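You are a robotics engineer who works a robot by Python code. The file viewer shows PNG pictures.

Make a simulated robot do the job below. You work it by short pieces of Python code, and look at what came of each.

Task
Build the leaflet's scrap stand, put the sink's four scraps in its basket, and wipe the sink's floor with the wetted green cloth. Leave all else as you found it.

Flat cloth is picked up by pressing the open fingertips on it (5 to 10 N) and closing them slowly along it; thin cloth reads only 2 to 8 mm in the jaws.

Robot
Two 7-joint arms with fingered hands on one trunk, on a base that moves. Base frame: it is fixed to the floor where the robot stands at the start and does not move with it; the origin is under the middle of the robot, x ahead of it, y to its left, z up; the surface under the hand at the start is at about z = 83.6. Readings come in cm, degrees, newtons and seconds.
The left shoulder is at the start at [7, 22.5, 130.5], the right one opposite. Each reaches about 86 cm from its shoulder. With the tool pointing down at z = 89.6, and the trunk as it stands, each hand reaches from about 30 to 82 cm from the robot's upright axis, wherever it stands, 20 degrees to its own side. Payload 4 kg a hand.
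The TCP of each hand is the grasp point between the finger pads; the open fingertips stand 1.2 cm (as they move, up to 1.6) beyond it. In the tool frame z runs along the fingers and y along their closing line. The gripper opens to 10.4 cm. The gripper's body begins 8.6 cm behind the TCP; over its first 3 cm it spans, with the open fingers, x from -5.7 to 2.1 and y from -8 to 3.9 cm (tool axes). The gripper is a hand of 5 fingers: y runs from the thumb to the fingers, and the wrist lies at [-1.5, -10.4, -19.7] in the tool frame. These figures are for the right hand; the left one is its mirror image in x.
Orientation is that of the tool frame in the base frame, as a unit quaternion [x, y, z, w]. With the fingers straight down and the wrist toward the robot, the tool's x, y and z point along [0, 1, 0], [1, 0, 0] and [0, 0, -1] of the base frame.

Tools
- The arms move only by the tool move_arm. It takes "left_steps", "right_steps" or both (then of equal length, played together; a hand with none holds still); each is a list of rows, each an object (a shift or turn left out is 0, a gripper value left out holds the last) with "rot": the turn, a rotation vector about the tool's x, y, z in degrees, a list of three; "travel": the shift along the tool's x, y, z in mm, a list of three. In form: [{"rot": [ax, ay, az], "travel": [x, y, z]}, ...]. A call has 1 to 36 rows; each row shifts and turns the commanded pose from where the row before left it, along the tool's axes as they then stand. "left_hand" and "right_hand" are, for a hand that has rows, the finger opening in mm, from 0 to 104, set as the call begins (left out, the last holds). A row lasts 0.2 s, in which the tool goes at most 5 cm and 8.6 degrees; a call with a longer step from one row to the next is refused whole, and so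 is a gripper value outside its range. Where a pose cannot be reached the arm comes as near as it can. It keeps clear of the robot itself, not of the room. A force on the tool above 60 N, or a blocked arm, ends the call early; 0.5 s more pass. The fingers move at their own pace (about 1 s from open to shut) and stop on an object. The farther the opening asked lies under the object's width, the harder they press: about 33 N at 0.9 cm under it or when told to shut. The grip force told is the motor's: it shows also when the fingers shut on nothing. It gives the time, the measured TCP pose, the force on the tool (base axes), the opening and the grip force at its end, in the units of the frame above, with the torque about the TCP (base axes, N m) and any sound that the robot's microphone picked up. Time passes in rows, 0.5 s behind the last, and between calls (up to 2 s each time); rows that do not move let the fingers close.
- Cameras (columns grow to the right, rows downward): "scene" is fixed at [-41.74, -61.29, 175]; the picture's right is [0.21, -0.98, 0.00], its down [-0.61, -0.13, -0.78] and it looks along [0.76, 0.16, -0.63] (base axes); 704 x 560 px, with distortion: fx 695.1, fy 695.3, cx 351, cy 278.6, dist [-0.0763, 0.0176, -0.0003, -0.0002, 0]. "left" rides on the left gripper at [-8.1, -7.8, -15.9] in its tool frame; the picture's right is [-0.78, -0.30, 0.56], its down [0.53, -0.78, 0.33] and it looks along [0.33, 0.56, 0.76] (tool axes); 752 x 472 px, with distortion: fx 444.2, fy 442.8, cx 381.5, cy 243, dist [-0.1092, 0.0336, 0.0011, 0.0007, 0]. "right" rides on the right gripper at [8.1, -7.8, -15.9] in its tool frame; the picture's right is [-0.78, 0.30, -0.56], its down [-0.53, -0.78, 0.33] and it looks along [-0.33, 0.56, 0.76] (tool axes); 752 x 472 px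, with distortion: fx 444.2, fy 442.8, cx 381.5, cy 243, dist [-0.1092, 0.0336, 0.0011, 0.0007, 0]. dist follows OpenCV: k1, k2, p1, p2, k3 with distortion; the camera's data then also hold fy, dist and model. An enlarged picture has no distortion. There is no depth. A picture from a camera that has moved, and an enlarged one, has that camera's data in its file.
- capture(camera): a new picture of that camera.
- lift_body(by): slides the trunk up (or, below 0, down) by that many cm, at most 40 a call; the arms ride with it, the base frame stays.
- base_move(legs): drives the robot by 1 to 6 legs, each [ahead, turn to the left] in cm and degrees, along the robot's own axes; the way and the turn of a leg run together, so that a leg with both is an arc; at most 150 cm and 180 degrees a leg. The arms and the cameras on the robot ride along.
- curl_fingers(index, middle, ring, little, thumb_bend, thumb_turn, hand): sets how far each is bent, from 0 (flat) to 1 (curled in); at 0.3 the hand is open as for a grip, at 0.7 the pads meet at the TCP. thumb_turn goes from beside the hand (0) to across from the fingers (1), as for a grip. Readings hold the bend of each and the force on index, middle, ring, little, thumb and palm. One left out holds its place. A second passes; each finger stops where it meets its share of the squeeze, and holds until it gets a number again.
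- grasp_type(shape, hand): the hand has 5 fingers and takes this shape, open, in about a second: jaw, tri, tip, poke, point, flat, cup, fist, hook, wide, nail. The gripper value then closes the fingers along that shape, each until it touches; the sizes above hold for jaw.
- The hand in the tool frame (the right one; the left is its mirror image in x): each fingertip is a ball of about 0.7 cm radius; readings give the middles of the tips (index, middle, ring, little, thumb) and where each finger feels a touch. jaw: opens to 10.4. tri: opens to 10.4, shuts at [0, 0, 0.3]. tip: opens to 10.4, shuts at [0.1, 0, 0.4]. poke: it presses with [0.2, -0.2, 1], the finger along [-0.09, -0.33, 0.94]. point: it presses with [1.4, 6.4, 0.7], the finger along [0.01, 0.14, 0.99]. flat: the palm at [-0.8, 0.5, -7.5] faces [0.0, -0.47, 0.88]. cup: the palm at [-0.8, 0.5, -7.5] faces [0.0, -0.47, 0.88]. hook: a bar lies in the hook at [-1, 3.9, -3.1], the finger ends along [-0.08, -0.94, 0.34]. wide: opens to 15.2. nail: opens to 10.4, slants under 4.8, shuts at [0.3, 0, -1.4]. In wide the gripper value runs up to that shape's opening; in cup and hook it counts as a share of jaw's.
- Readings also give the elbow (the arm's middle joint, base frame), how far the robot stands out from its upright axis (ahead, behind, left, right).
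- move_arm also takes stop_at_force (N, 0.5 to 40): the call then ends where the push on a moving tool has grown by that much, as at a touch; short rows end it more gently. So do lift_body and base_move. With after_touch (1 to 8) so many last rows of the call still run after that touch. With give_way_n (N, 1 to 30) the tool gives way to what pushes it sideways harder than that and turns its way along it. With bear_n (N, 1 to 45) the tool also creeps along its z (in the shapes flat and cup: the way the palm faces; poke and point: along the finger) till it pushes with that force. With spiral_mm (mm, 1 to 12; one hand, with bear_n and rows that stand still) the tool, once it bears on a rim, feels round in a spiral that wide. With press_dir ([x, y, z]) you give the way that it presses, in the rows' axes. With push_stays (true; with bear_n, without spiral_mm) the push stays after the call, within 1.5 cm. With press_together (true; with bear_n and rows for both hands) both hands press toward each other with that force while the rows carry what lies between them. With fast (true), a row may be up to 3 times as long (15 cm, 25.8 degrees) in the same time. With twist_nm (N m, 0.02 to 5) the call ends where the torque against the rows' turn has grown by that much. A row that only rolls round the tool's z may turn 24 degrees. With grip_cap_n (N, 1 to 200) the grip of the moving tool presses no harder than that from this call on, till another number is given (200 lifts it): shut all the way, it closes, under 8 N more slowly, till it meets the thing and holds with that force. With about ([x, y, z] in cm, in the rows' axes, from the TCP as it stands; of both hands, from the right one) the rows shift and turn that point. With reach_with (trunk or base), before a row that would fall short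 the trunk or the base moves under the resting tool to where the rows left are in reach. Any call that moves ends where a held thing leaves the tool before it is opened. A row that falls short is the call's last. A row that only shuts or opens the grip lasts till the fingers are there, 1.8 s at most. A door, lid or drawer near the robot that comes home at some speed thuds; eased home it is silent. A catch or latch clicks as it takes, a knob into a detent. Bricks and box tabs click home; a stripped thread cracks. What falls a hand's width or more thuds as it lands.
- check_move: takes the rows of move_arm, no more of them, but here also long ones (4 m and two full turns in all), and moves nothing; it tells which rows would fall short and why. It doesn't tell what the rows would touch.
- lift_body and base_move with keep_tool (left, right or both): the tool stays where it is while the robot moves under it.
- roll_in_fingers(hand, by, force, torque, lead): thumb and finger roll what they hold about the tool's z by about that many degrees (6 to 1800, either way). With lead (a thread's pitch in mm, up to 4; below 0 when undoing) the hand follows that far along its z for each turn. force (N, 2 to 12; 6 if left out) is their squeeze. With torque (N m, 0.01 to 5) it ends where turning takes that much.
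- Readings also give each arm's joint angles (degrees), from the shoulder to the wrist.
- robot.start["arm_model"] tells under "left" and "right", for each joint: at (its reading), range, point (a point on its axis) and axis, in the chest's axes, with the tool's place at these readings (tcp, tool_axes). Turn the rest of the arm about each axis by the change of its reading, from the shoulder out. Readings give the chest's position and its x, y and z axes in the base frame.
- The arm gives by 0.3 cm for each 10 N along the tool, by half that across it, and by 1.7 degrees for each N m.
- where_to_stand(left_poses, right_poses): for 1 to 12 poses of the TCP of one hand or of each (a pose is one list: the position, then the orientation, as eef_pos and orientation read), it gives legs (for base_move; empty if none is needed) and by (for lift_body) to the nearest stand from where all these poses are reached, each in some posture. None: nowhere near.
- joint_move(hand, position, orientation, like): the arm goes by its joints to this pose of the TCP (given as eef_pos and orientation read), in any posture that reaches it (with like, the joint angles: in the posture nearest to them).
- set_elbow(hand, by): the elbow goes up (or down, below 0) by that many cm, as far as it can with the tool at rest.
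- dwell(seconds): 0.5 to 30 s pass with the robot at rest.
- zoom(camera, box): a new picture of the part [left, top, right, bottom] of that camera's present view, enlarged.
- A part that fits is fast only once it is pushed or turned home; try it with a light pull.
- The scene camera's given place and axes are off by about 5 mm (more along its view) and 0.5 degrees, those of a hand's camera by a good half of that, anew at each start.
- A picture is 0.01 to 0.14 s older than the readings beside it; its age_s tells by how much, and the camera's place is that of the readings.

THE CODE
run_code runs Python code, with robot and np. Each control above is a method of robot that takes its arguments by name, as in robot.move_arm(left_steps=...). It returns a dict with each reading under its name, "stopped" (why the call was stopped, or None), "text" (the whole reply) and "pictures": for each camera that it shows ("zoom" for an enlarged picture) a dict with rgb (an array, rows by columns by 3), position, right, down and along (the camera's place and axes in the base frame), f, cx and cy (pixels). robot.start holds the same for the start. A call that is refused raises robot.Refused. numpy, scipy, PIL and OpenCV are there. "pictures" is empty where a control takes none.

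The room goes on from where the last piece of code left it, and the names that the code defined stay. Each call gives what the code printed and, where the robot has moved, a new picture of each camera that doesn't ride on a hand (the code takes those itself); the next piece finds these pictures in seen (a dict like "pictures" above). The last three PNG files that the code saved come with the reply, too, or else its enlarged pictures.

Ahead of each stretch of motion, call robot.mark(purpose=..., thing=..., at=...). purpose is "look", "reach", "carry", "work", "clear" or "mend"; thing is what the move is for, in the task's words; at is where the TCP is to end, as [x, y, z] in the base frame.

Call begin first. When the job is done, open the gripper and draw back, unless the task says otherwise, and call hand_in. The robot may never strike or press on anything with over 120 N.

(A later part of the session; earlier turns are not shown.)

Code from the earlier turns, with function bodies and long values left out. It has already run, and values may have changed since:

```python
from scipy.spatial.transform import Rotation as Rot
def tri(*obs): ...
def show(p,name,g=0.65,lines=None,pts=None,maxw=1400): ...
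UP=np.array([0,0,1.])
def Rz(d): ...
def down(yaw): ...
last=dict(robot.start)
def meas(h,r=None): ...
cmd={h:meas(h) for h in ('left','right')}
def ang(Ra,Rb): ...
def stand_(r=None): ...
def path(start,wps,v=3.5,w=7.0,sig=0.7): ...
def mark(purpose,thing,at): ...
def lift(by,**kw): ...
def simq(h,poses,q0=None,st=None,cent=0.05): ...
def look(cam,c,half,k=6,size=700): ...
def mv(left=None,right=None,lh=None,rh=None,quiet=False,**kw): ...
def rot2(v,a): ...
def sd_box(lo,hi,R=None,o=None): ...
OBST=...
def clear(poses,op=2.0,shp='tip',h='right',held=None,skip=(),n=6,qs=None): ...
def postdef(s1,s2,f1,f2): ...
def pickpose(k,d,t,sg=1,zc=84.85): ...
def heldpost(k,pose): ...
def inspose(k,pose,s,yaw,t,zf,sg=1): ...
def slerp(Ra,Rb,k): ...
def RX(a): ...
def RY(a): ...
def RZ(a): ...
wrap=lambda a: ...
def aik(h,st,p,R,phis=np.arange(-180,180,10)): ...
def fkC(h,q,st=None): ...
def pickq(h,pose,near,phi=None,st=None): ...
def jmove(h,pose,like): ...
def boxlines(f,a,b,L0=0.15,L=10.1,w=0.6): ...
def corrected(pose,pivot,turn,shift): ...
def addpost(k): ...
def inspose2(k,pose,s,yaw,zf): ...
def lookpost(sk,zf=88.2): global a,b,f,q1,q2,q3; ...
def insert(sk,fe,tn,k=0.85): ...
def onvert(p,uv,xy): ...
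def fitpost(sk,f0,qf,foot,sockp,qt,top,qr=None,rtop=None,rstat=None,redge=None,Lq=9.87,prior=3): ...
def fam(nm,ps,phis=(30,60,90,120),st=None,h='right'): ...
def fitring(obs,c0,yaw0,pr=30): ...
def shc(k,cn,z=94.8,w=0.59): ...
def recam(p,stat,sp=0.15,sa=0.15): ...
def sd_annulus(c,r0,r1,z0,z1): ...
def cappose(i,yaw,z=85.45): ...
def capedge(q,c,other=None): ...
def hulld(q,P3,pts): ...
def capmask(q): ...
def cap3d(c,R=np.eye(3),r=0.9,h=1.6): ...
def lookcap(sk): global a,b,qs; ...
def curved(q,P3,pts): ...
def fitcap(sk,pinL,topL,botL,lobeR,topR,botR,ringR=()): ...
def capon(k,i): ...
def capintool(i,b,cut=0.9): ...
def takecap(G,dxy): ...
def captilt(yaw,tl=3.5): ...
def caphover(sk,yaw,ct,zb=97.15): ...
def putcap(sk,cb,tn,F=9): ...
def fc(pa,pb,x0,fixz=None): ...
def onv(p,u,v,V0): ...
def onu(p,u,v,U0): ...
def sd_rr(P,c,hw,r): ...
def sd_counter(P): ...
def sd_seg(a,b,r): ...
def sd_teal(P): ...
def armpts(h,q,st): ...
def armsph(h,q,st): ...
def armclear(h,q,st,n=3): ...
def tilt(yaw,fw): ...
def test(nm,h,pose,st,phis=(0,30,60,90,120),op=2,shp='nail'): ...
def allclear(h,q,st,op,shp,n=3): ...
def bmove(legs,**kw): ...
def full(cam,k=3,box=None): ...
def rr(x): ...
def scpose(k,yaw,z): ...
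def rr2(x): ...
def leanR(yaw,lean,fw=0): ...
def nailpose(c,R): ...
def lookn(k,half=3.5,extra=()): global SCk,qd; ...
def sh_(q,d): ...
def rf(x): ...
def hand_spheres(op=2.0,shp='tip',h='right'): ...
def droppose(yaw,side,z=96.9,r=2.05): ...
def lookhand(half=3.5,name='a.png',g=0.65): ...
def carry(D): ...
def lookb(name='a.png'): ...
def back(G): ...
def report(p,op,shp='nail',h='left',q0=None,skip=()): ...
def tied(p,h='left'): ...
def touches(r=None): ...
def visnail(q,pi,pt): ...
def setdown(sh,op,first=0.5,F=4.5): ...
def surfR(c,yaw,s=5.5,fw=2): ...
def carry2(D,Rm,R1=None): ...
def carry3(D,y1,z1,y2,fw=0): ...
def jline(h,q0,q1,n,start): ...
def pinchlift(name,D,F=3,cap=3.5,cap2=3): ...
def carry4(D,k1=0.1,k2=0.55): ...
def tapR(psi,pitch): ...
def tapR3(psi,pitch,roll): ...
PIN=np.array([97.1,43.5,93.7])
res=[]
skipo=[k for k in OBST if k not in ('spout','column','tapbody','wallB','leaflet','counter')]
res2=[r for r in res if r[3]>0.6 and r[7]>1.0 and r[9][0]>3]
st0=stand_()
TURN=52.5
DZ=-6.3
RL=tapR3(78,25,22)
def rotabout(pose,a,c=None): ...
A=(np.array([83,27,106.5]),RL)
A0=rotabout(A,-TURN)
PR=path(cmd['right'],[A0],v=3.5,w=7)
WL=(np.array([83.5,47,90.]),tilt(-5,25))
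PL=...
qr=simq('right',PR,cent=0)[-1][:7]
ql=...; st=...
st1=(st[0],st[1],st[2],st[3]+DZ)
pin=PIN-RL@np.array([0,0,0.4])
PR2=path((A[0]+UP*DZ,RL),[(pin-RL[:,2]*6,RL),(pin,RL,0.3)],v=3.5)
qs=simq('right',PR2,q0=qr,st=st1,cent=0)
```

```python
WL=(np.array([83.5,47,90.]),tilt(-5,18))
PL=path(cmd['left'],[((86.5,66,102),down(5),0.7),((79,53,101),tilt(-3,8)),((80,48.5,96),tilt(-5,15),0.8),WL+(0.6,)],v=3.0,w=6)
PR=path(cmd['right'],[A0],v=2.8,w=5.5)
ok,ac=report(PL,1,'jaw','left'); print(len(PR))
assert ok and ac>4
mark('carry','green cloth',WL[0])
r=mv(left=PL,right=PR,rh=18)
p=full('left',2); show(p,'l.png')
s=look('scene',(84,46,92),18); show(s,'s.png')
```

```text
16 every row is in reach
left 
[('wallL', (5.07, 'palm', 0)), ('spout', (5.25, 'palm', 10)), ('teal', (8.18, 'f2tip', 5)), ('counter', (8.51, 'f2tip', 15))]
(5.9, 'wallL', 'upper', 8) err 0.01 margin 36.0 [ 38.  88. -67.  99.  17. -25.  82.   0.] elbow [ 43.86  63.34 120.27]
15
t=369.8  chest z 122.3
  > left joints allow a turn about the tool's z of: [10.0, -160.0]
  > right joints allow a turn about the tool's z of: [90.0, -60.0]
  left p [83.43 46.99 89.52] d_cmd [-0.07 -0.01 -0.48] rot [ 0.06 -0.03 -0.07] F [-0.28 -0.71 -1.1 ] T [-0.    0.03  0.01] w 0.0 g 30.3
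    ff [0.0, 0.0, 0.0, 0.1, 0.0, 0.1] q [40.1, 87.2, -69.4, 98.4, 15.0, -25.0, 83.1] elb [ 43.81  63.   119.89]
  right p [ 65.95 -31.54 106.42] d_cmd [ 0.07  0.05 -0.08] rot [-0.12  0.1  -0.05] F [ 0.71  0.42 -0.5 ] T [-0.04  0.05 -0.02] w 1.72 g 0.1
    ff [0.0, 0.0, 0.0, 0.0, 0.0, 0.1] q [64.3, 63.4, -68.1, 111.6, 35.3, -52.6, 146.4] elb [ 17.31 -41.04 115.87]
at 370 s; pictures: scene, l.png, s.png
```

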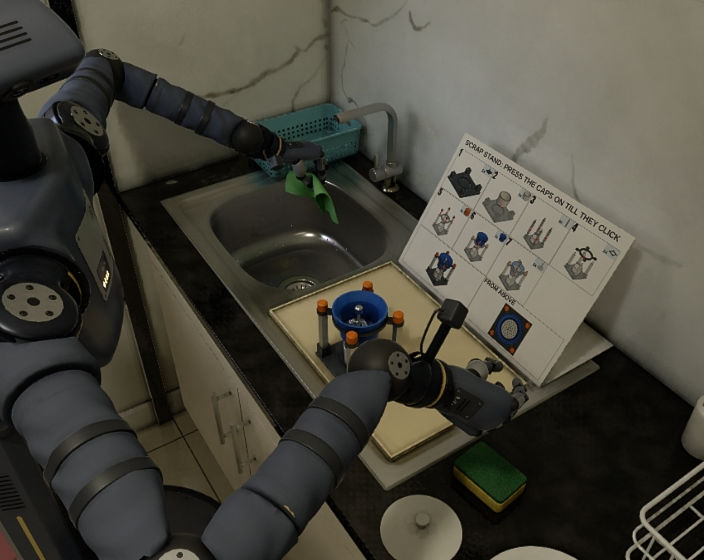

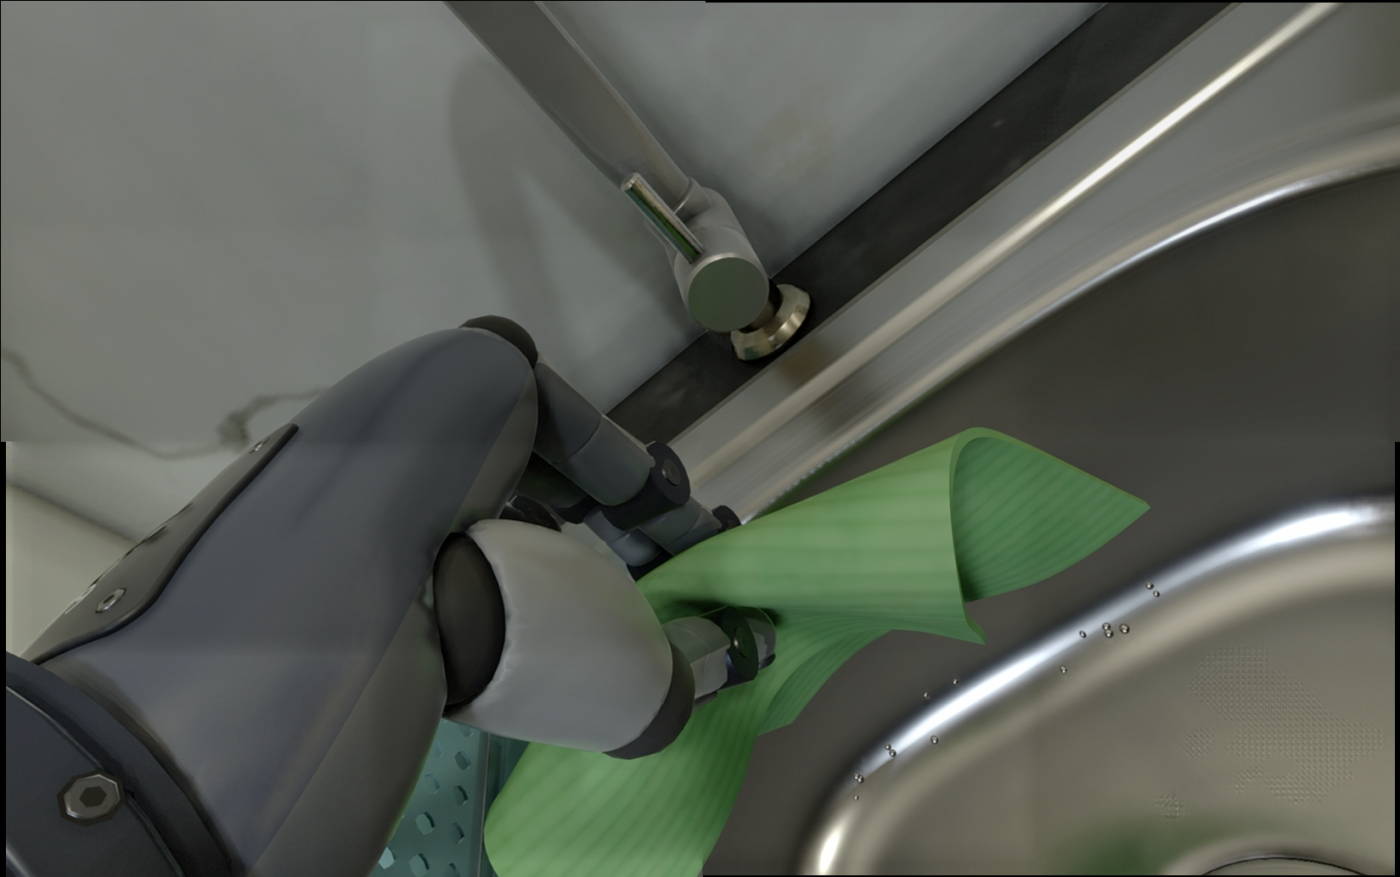

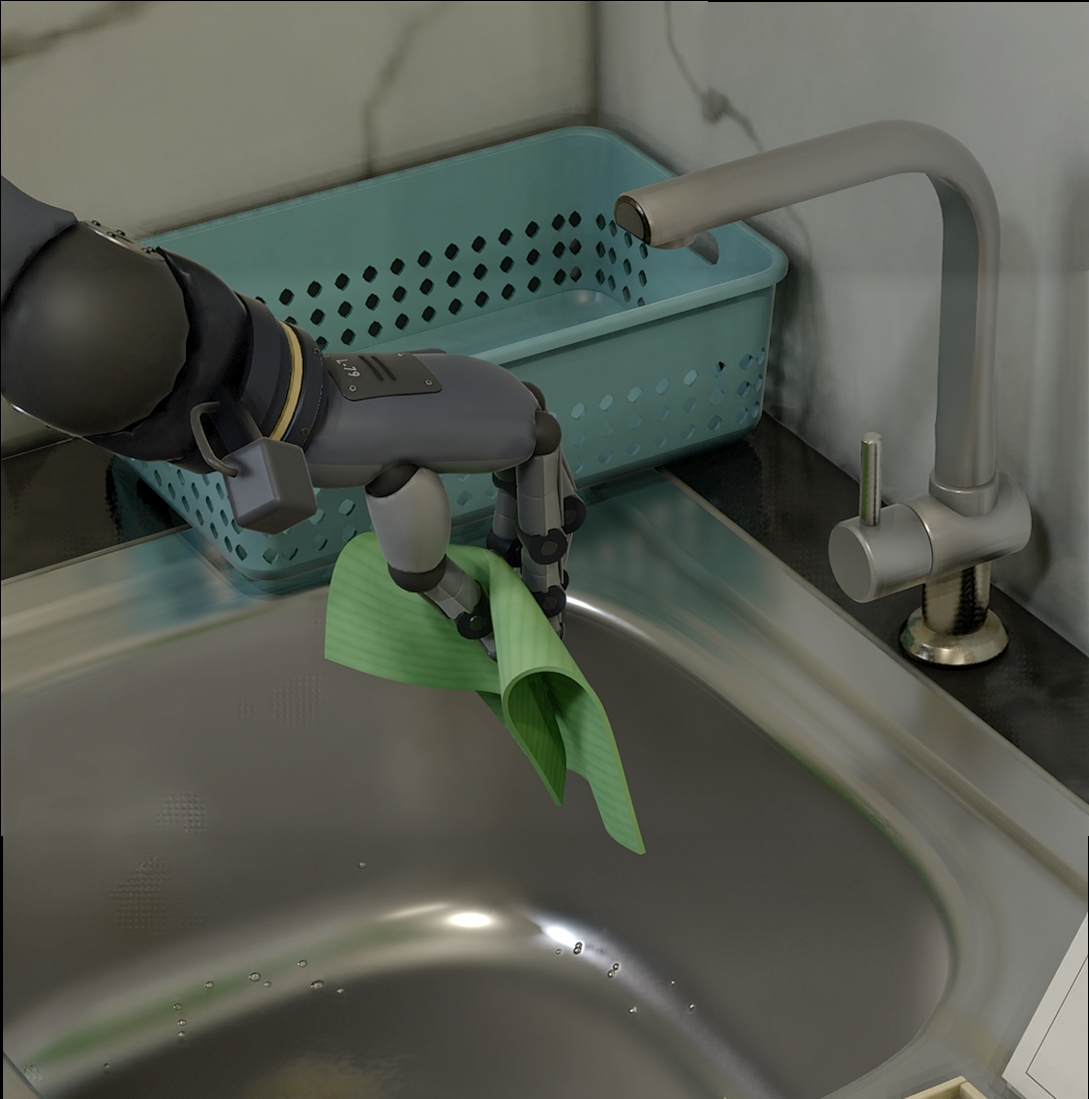

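```python
LW0=p; SW0=s
mark('reach','tap lever',A[0])
r=bmove([[0,52.5]],keep_tool='left')
print(r['stopped'])
st=stand_()
print(allclear('left',r['left_joint angles'],st,1,'jaw',3),allclear('right',r['right_joint angles'],st,1.8,'tip',3))
p=full('right',2); show(p,'r.png')
p=full('left',2); show(p,'l.png')
```

```text
t=378.4  chest z 122.4
  left p [82.96 48.18 89.52] d_cmd [0. 0. 0.] rot [0. 0. 0.] F [-0.    0.28 -0.7 ] T [ 0.   -0.03  0.  ] w 0.0 g 30.3
    ff [0.0, 0.0, 0.0, 0.0, 0.1, 0.0] q [70.9, -1.9, -83.3, 35.9, 68.7, -24.0, 4.9] elb [ 36.88  51.84 112.09]
  right p [ 82.8   28.16 106.36] d_cmd [0. 0. 0.] rot [0. 0. 0.] F [-0.71 -0.    1.  ] T [-0.03 -0.01  0.  ] w 1.72 g 0.0
    ff [0.0, 0.0, 0.0, 0.1, 0.1, 0.0] q [64.9, 63.6, -68.7, 111.6, 35.6, -52.5, 146.5] elb [ 61.35 -16.46 116.02]
stand [ 15.1  15.   32.3 122.4] [81.5, 27.0, 30.8, 58.7]
None
[(7.68, 'spout', 'palm'), (7.8, 'teal', 'f3'), (8.64, 'counter', 'f2tip')] [(11.85, 'leaflet', 'f3'), (12.61, 'spout', 'thumbtip'), (14.1, 'basket', 'fore')]
at 378 s; pictures: scene, r.png, l.png
```

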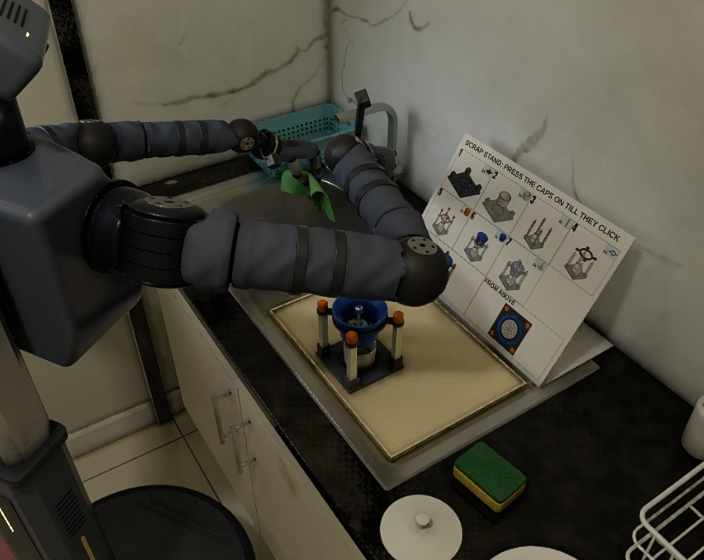

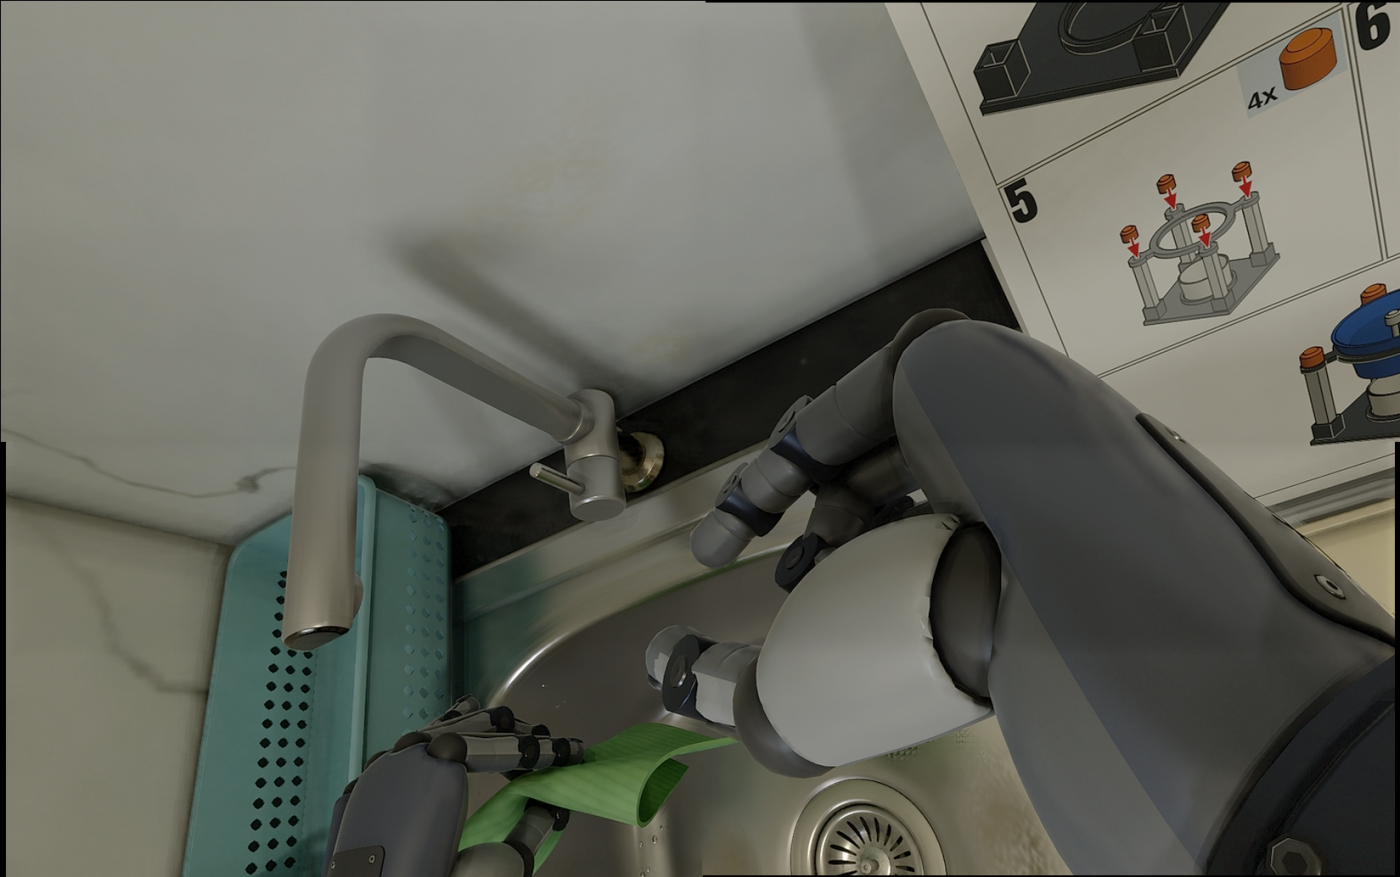

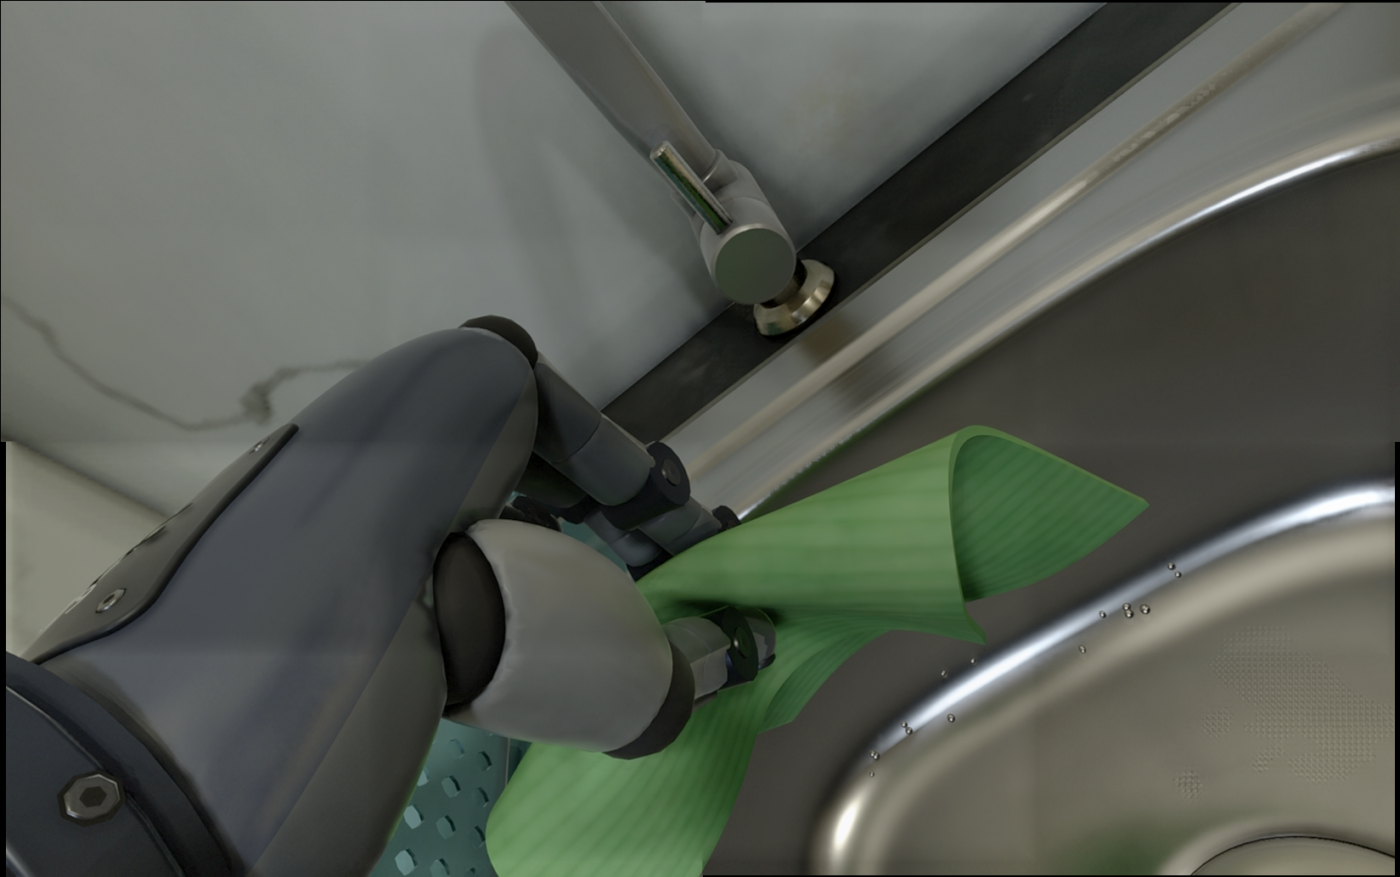

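```python
LP=look('left',(97.1,43.5,92),5); RP=look('right',(97.1,43.5,92),5)
ln=[np.array([[97.1,43.5,91],[97.1,43.5,94.7]])]
show(LP,'l.png',lines=ln); show(RP,'r.png',lines=ln)
print(LP['rgb'].shape,RP['rgb'].shape)
RO=look('right',(86,43,97),13); show(RO,'ro.png',lines=[np.array([[87.5,42.6,105.8],[87.5,42.6,84]])])
```

```text
(1176, 1168, 3) (714, 767, 3)
at 378 s; pictures: l.png, r.png, ro.png
```

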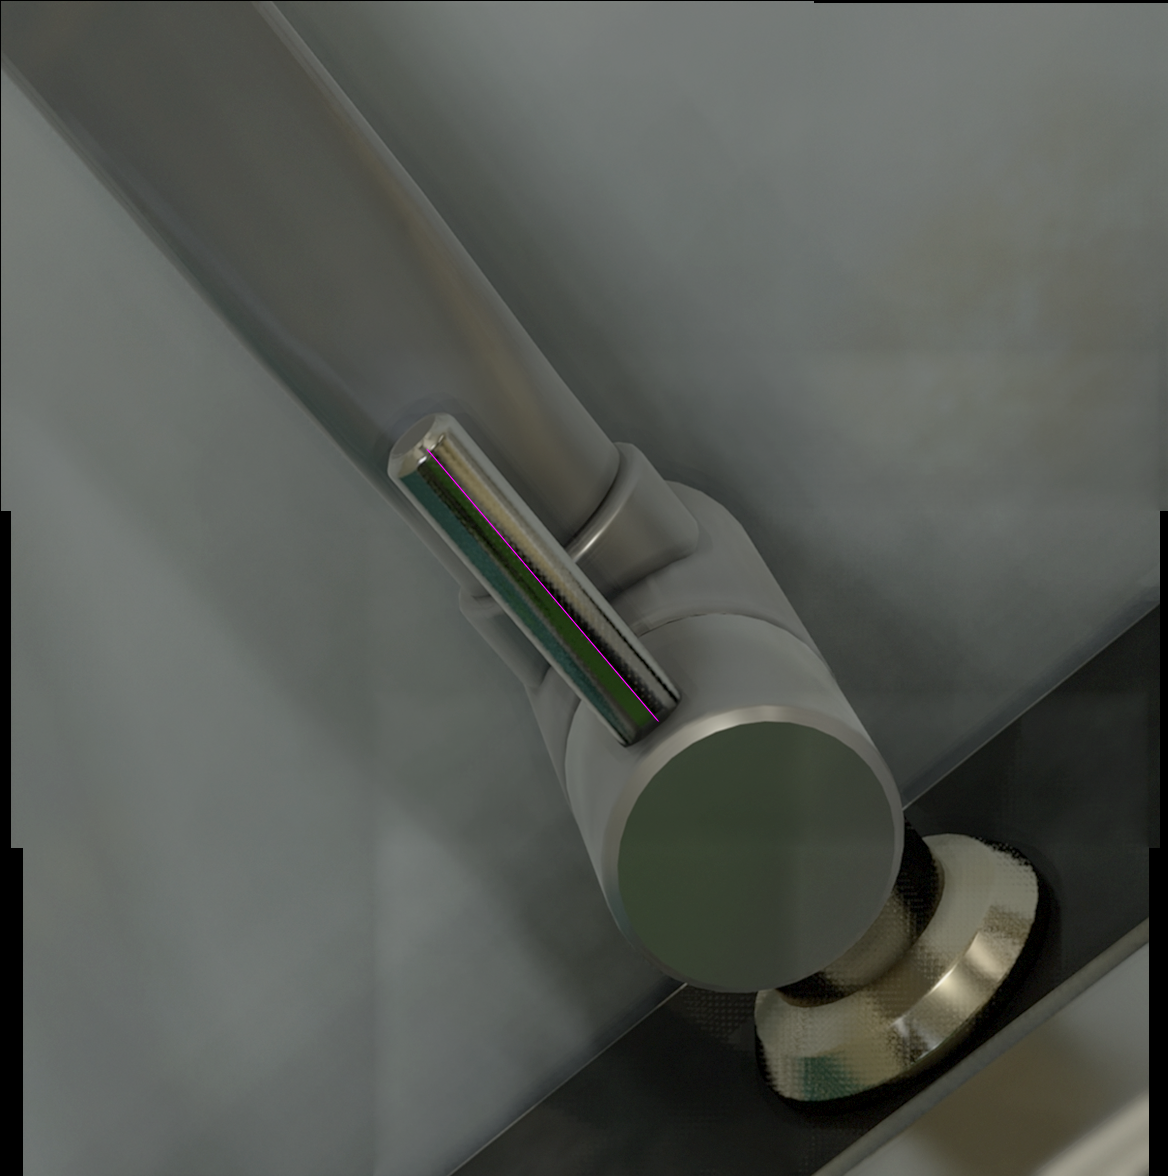

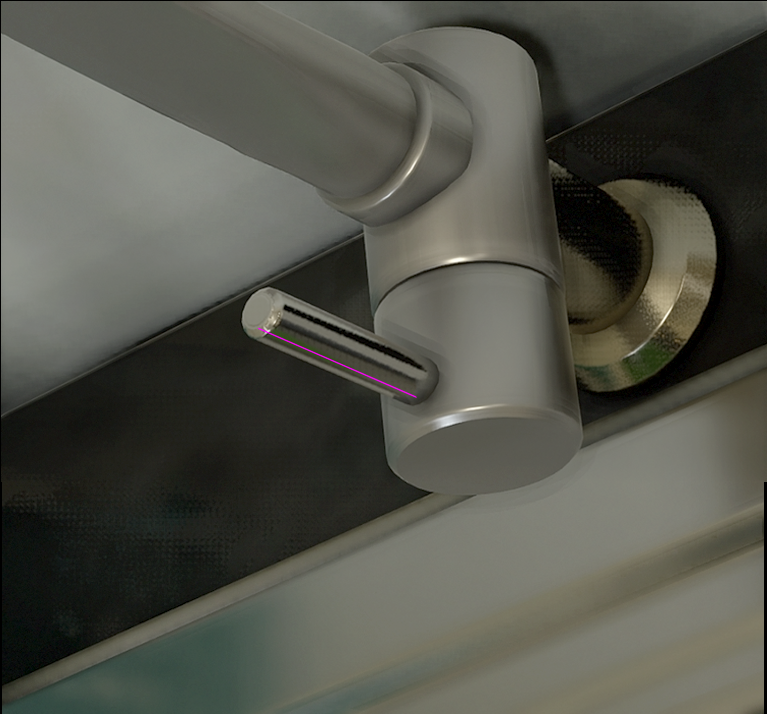

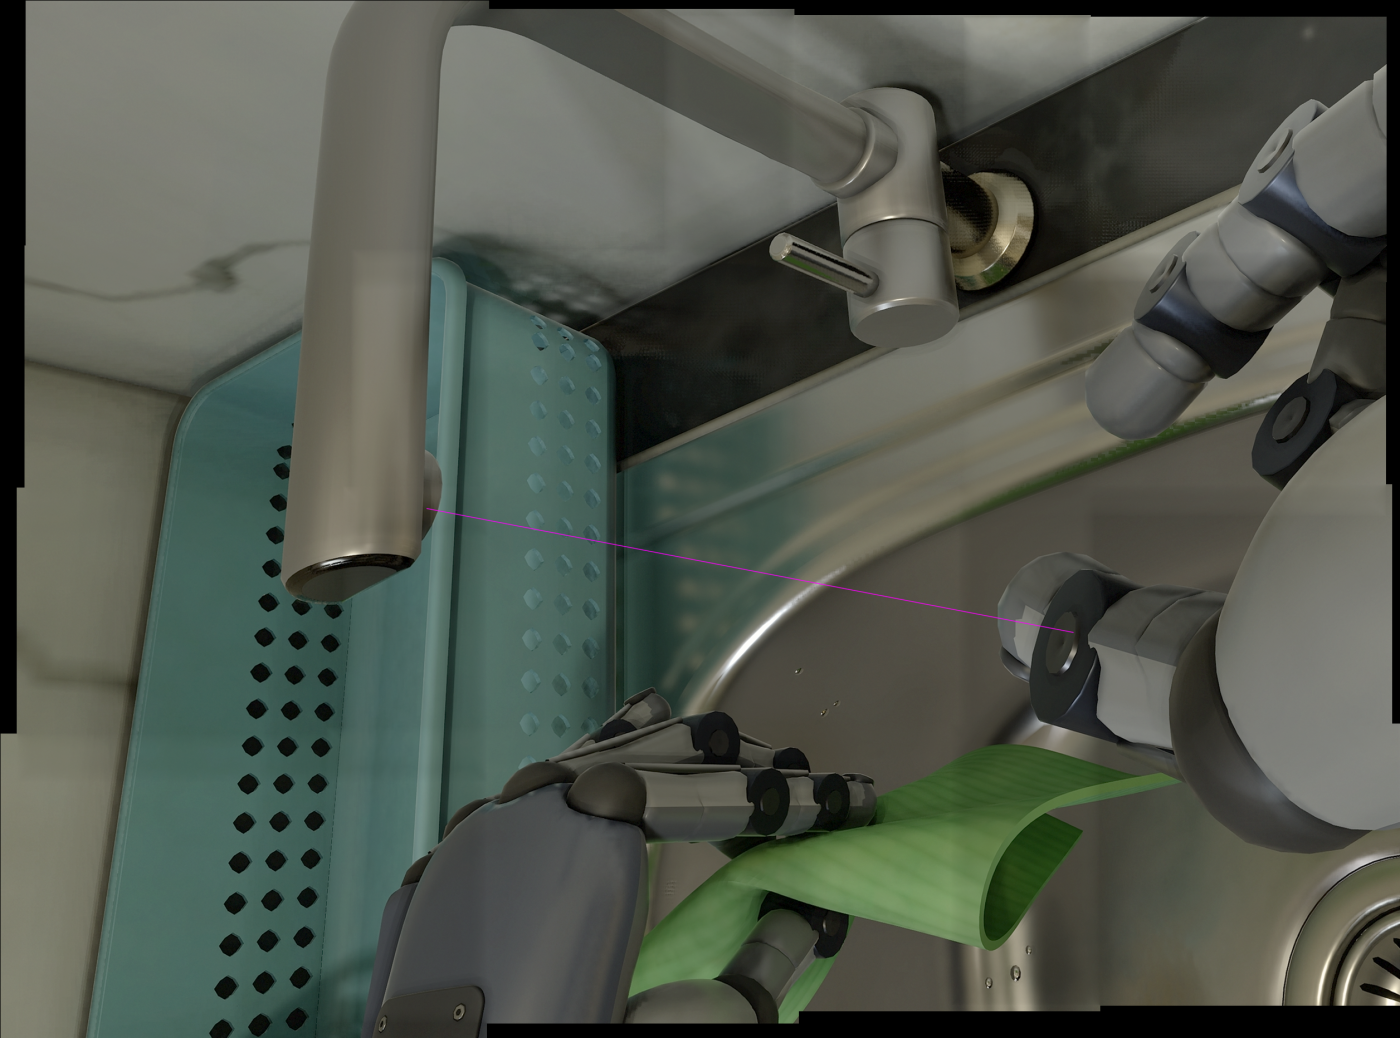

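```python
print(tri((LP,419,441),(RP,259,310)))
print(tri((LP,652,718),(RP,414,381)))
print('face',tri((LP,757,857),(RP,487,455)))
k=RO['rgb'].shape[1]/1400; kl=p['rgb'].shape[1]/1400
for nm,a,b in [('ridge end',(960,445),(990,945)),('thumb corner',(986,643),(1082,830))]:
    print(nm,tri((p,a[0]*kl,a[1]*kl),(RO,b[0]*k,b[1]*k)))
ks=SW0['rgb'].shape[1]/1089; kl=LW0['rgb'].shape[1]/1400
for nm,a,b in [('finger corner',(1150,506),(644,853)),('thumb corner',(986,644),(562,805)),('loop top',(965,432),(535,668))]:
    X,e=tri((LW0,a[0]*kl,a[1]*kl),(SW0,b[0]*ks,b[1]*ks)); print(nm,X,e,X-np.array([83.43,46.99,89.52]))
print('outlet',tri((SW0,682*ks,245*ks),(RO,415*k,495*k)))
```

```text
(array([97.43, 43.51, 94.68]), [0.04, 0.04])
(array([97.44, 43.56, 90.92]), [0.0, 0.0])
face (array([96.58, 43.55, 89.26]), [0.05, 0.05])
ridge end (array([79.23, 40.96, 92.76]), [0.24, 0.24])
thumb corner (array([82.19, 44.  , 82.93]), [0.05, 0.05])
finger corner [82.67 37.51 84.06] [0.03, 0.03] [-0.76 -9.48 -5.46]
thumb corner [82.3  42.96 83.25] [0.07, 0.07] [-1.13 -4.03 -6.27]
loop top [79.83 39.97 92.33] [0.31, 0.31] [-3.6  -7.02  2.81]
outlet (array([ 87.99,  42.99, 105.62]), [0.14, 0.14])
at 378 s; pictures: none, as the robot has not moved
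```

```python
PIN=np.array([97.43,43.53,93.7]); OBST['lever']=sd_seg(np.array([97.43,43.53,90.9]),np.array([97.43,43.53,94.3]),0.38) if 'sd_seg' in globals() else OBST['lever']
st=stand_(); st1=(st[0],st[1],st[2],st[3]-7)
ql=simq('left',[cmd['left']],st=st1,cent=0)[-1][:7]; qr=np.array(last['right_joint angles'])
def hh(pl,pr,opl=0.2,opr=1.6):
    N1,C1,R1=hand_spheres(opl,'jaw','left'); N2,C2,R2=hand_spheres(opr,'tip','right')
    A_=pl[0]+C1@pl[1].T; B_=pr[0]+C2@pr[1].T; D=np.linalg.norm(A_[:,None]-B_[None],axis=2)-R1[:,None]-R2[None]
    i,j=np.unravel_index(D.argmin(),D.shape); return round(D.min(),1),N1[i],N2[j]
pin=PIN-RL@np.array([0,0,0.4])
for yaw,tl,pp in [(5,30,(87.7,47,87)),(0,30,(88,47,87)),(8,33,(87.5,47,87.5))]:
    WW=(np.array(pp,float),tilt(yaw,tl)); qs=simq('left',path(cmd['left'],[WW],v=1.5,w=4),q0=ql,st=st1,cent=0); q=qs[-1]
    print(yaw,tl,np.round(q,1),armpts('left',q[:7],st1)[1].round(0),allclear('left',q[:7],st1,0.2,'jaw',3),hh(WW,(pin,RL)),hh(WW,(pin+np.array([0,3,-1.2]),RL)),hh(WW,(pin+np.array([-2.2,0,-.8]),RL)))
PR2=path((cmd['right'][0]-UP*7,cmd['right'][1]),[(pin-RL[:,2]*5,RL),(pin,RL,0.3)],v=3.5)
qs=simq('right',PR2,q0=qr,st=st1,cent=0)
for q in qs[::2]: print(np.round(q,1),armpts('right',q[:7],st1)[1].round(0),allclear('right',q[:7],st1,1.7,'tip',3),armclear('right',q[:7],st1,1))
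print(last['right_fingertips'])
```

```text
5 30 [ 70.8  -7.9 -80.8  31.2  29.7 -17.2  43.7   0. ] [ 38.  49. 105.] [(3.82, 'counter', 'f0tip'), (6.56, 'tapbody', 'f0'), (8.02, 'lever', 'f0')] (np.float64(6.3), 'f0', 'thumb') (np.float64(4.8), 'f0', 'thumb') (np.float64(4.1), 'f0', 'thumb')
0 30 [ 72.3  -9.1 -83.8  25.5  60.  -11.5  15.2   0. ] [ 39.  48. 106.] [(3.68, 'counter', 'f0tip'), (6.33, 'tapbody', 'f0'), (7.81, 'lever', 'f0')] (np.float64(6.1), 'f0', 'thumb') (np.float64(4.7), 'f0', 'thumb') (np.float64(4.0), 'f0', 'thumb')
8 33 [ 67.7  -6.3 -75.3  36.8  10.2 -21.1  57.3   0. ] [ 38.  49. 103.] [(4.34, 'counter', 'f0tip'), (6.79, 'tapbody', 'f0'), (8.19, 'lever', 'f0')] (np.float64(6.4), 'f0', 'thumb') (np.float64(5.0), 'f0', 'thumb') (np.float64(4.3), 'f0', 'thumb')
[ 65.   62.5 -68.9 110.3  35.5 -52.1 146.1   0. ] [ 61. -16. 109.] [(6.9, 'basket', 'fore'), (7.0, 'pinBR', 'fore'), (7.2, 'knob', 'fore')] [(6.9, 'basket', 'fore')]
[ 66.5  55.4 -69.7  99.2  36.3 -49.5 142.3   0. ] [ 63. -12. 108.] [(5.6, 'pinBR', 'fore'), (5.63, 'leaflet', 'palm'), (5.7, 'basket', 'fore')] [(5.6, 'pinBR', 'fore')]
[ 69.2  45.2 -71.   81.7  38.9 -44.3 135.8   0. ] [ 64.  -7. 107.] [(4.6, 'basket', 'upper'), (4.6, 'pinBR', 'fore'), (4.9, 'pinBL', 'fore')] [(4.6, 'basket', 'upper')]
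[ 71.7  35.6 -72.3  64.5  42.8 -38.8 128.8   0. ] [ 65.  -1. 107.] [(3.79, 'lever', 'f0tip'), (4.04, 'column', 'f0tip'), (4.3, 'knob', 'upper')] [(4.3, 'knob', 'upper')]
[ 72.2  31.2 -72.7  58.   43.4 -36.8 127.2   0. ] [ 65.   2. 107.] [(1.67, 'lever', 'thumbtip'), (2.12, 'column', 'f0tip'), (3.07, 'tapbody', 'f0tip')] [(4.1, 'pinBL', 'fore')]
[ 72.4  27.3 -73.   52.4  43.7 -35.  125.9   0. ] [ 65.   4. 107.] [(0.41, 'lever', 'thumbtip'), (0.88, 'column', 'f0tip'), (1.67, 'tapbody', 'f0tip')] [(4.0, 'pinBL', 'fore')]
[ 72.6  25.9 -73.2  50.3  44.  -34.3 125.4   0. ] [ 65.   5. 107.] [(0.38, 'lever', 'thumbtip'), (0.48, 'column', 'f0tip'), (1.29, 'tapbody', 'f0tip')] [(4.1, 'basket', 'upper')]
[[0.07, 1.56, 0.46], [-0.89, -0.37, -4.71], [-2.52, -0.72, -5.41], [-3.73, -0.94, -6.14], [0.0, -1.69, 0.26]]
at 378 s; pictures: none, as the robot has not moved
```

```python
mark('reach','tap lever',pin)
r=lift(-7,keep_tool='left')
cmd['left']=meas('left')
WW=(np.array([87.5,47,87.8]),tilt(8,33))
PL=path(cmd['left'],[WW],v=1.0,w=3)
PR2=path(cmd['right'],[(pin-RL[:,2]*6,RL),(pin-RL[:,2]*2.5,RL,0.4)],v=3.2)
ok1,a1=report(PL,0.2,'jaw','left'); ok2,a2=report(PR2,1.7,'tip','right')
assert ok1 and ok2 and a1>3 and a2>3
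r=mv(left=PL,right=PR2)
LP=look('left',(97.4,43.5,93),7); RP=look('right',(97.4,43.5,93),7)
show(LP,'l.png'); show(RP,'r.png'); p=full('right',2); show(p,'rf.png',lines=[np.array([[88,43,105.6],[88,43,84]])])
```

```text
t=380.2  chest z 115.3
  left p [82.95 48.19 89.64] d_cmd [-0.01  0.01  0.12] rot [0. 0. 0.] F [0.49 0.21 0.8 ] T [-0.02  0.05  0.01] w 0.0 g 29.8
    ff [0.0, 0.1, 0.0, 0.0, 0.0, 0.0] q [77.1, 2.3, -82.9, 45.7, 65.5, -31.4, 13.1] elb [ 36.37  54.53 108.06]
  right p [82.75 28.02 99.59] d_cmd [-0.06 -0.14  0.23] rot [0. 0. 0.] F [-0.35  0.64 -0.4 ] T [ 0.01  0.   -0.01] w 1.72 g 0.1
    ff [0.0, 0.0, 0.0, 0.0, 0.0, 0.1] q [65.2, 63.8, -68.9, 111.7, 35.8, -52.6, 146.5] elb [ 61.31 -16.52 109.16]
9 every row is in reach
left 
[('counter', (4.57, 'f0tip', 8)), ('tapbody', (6.79, 'f0', 8)), ('teal', (7.48, 'f3', 0)), ('spout', (7.91, 'palm', 0))]
(11.6, 'counter', 'fore', 8) err 0.01 margin 17.0 [ 68.  -6. -75.  38.  11. -22.  56.   0.] elbow [ 37.51  49.42 103.46]
11 every row is in reach
right 
[('lever', (1.59, 'thumbtip', 10)), ('column', (2.06, 'f0tip', 10)), ('tapbody', (3.0, 'f0tip', 10)), ('leaflet', (4.76, 'palm', 3))]
(4.0, 'pinBL', 'fore', 9) err 0.01 margin 26.0 [ 72.  31. -73.  58.  44. -37. 127.   0.] elbow [ 64.89   1.71 106.98]
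t=383.0  chest z 115.2
  > left joints allow a turn about the tool's z of: [10.0, -40.0]
  > right joints allow a turn about the tool's z of: [50.0, -90.0]
  left p [87.56 46.93 87.84] d_cmd [ 0.06 -0.07  0.04] rot [ 0.34 -0.1   0.12] F [-0.71 -0.71  0.7 ] T [-0.01 -0.03 -0.02] w 0.0 g 30.2
    ff [0.0, 0.0, 0.1, 0.0, 0.0, 0.0] q [70.4, -6.3, -82.8, 36.7, 10.8, -21.0, 64.7] elb [ 37.75  49.73 104.48]
  right p [96.84 40.84 95.08] d_cmd [-0.05 -0.12  0.15] rot [-0.04  0.15 -0.17] F [-0.99 -0.    0.6 ] T [ 0.11 -0.01  0.01] w 1.72 g 0.2
    ff [0.1, 0.0, 0.1, 0.1, 0.0, 0.0] q [71.4, 31.5, -70.7, 58.7, 42.9, -38.0, 126.4] elb [ 64.83   1.5  106.64]
at 383 s; pictures: scene, l.png, r.png, rf.png
```

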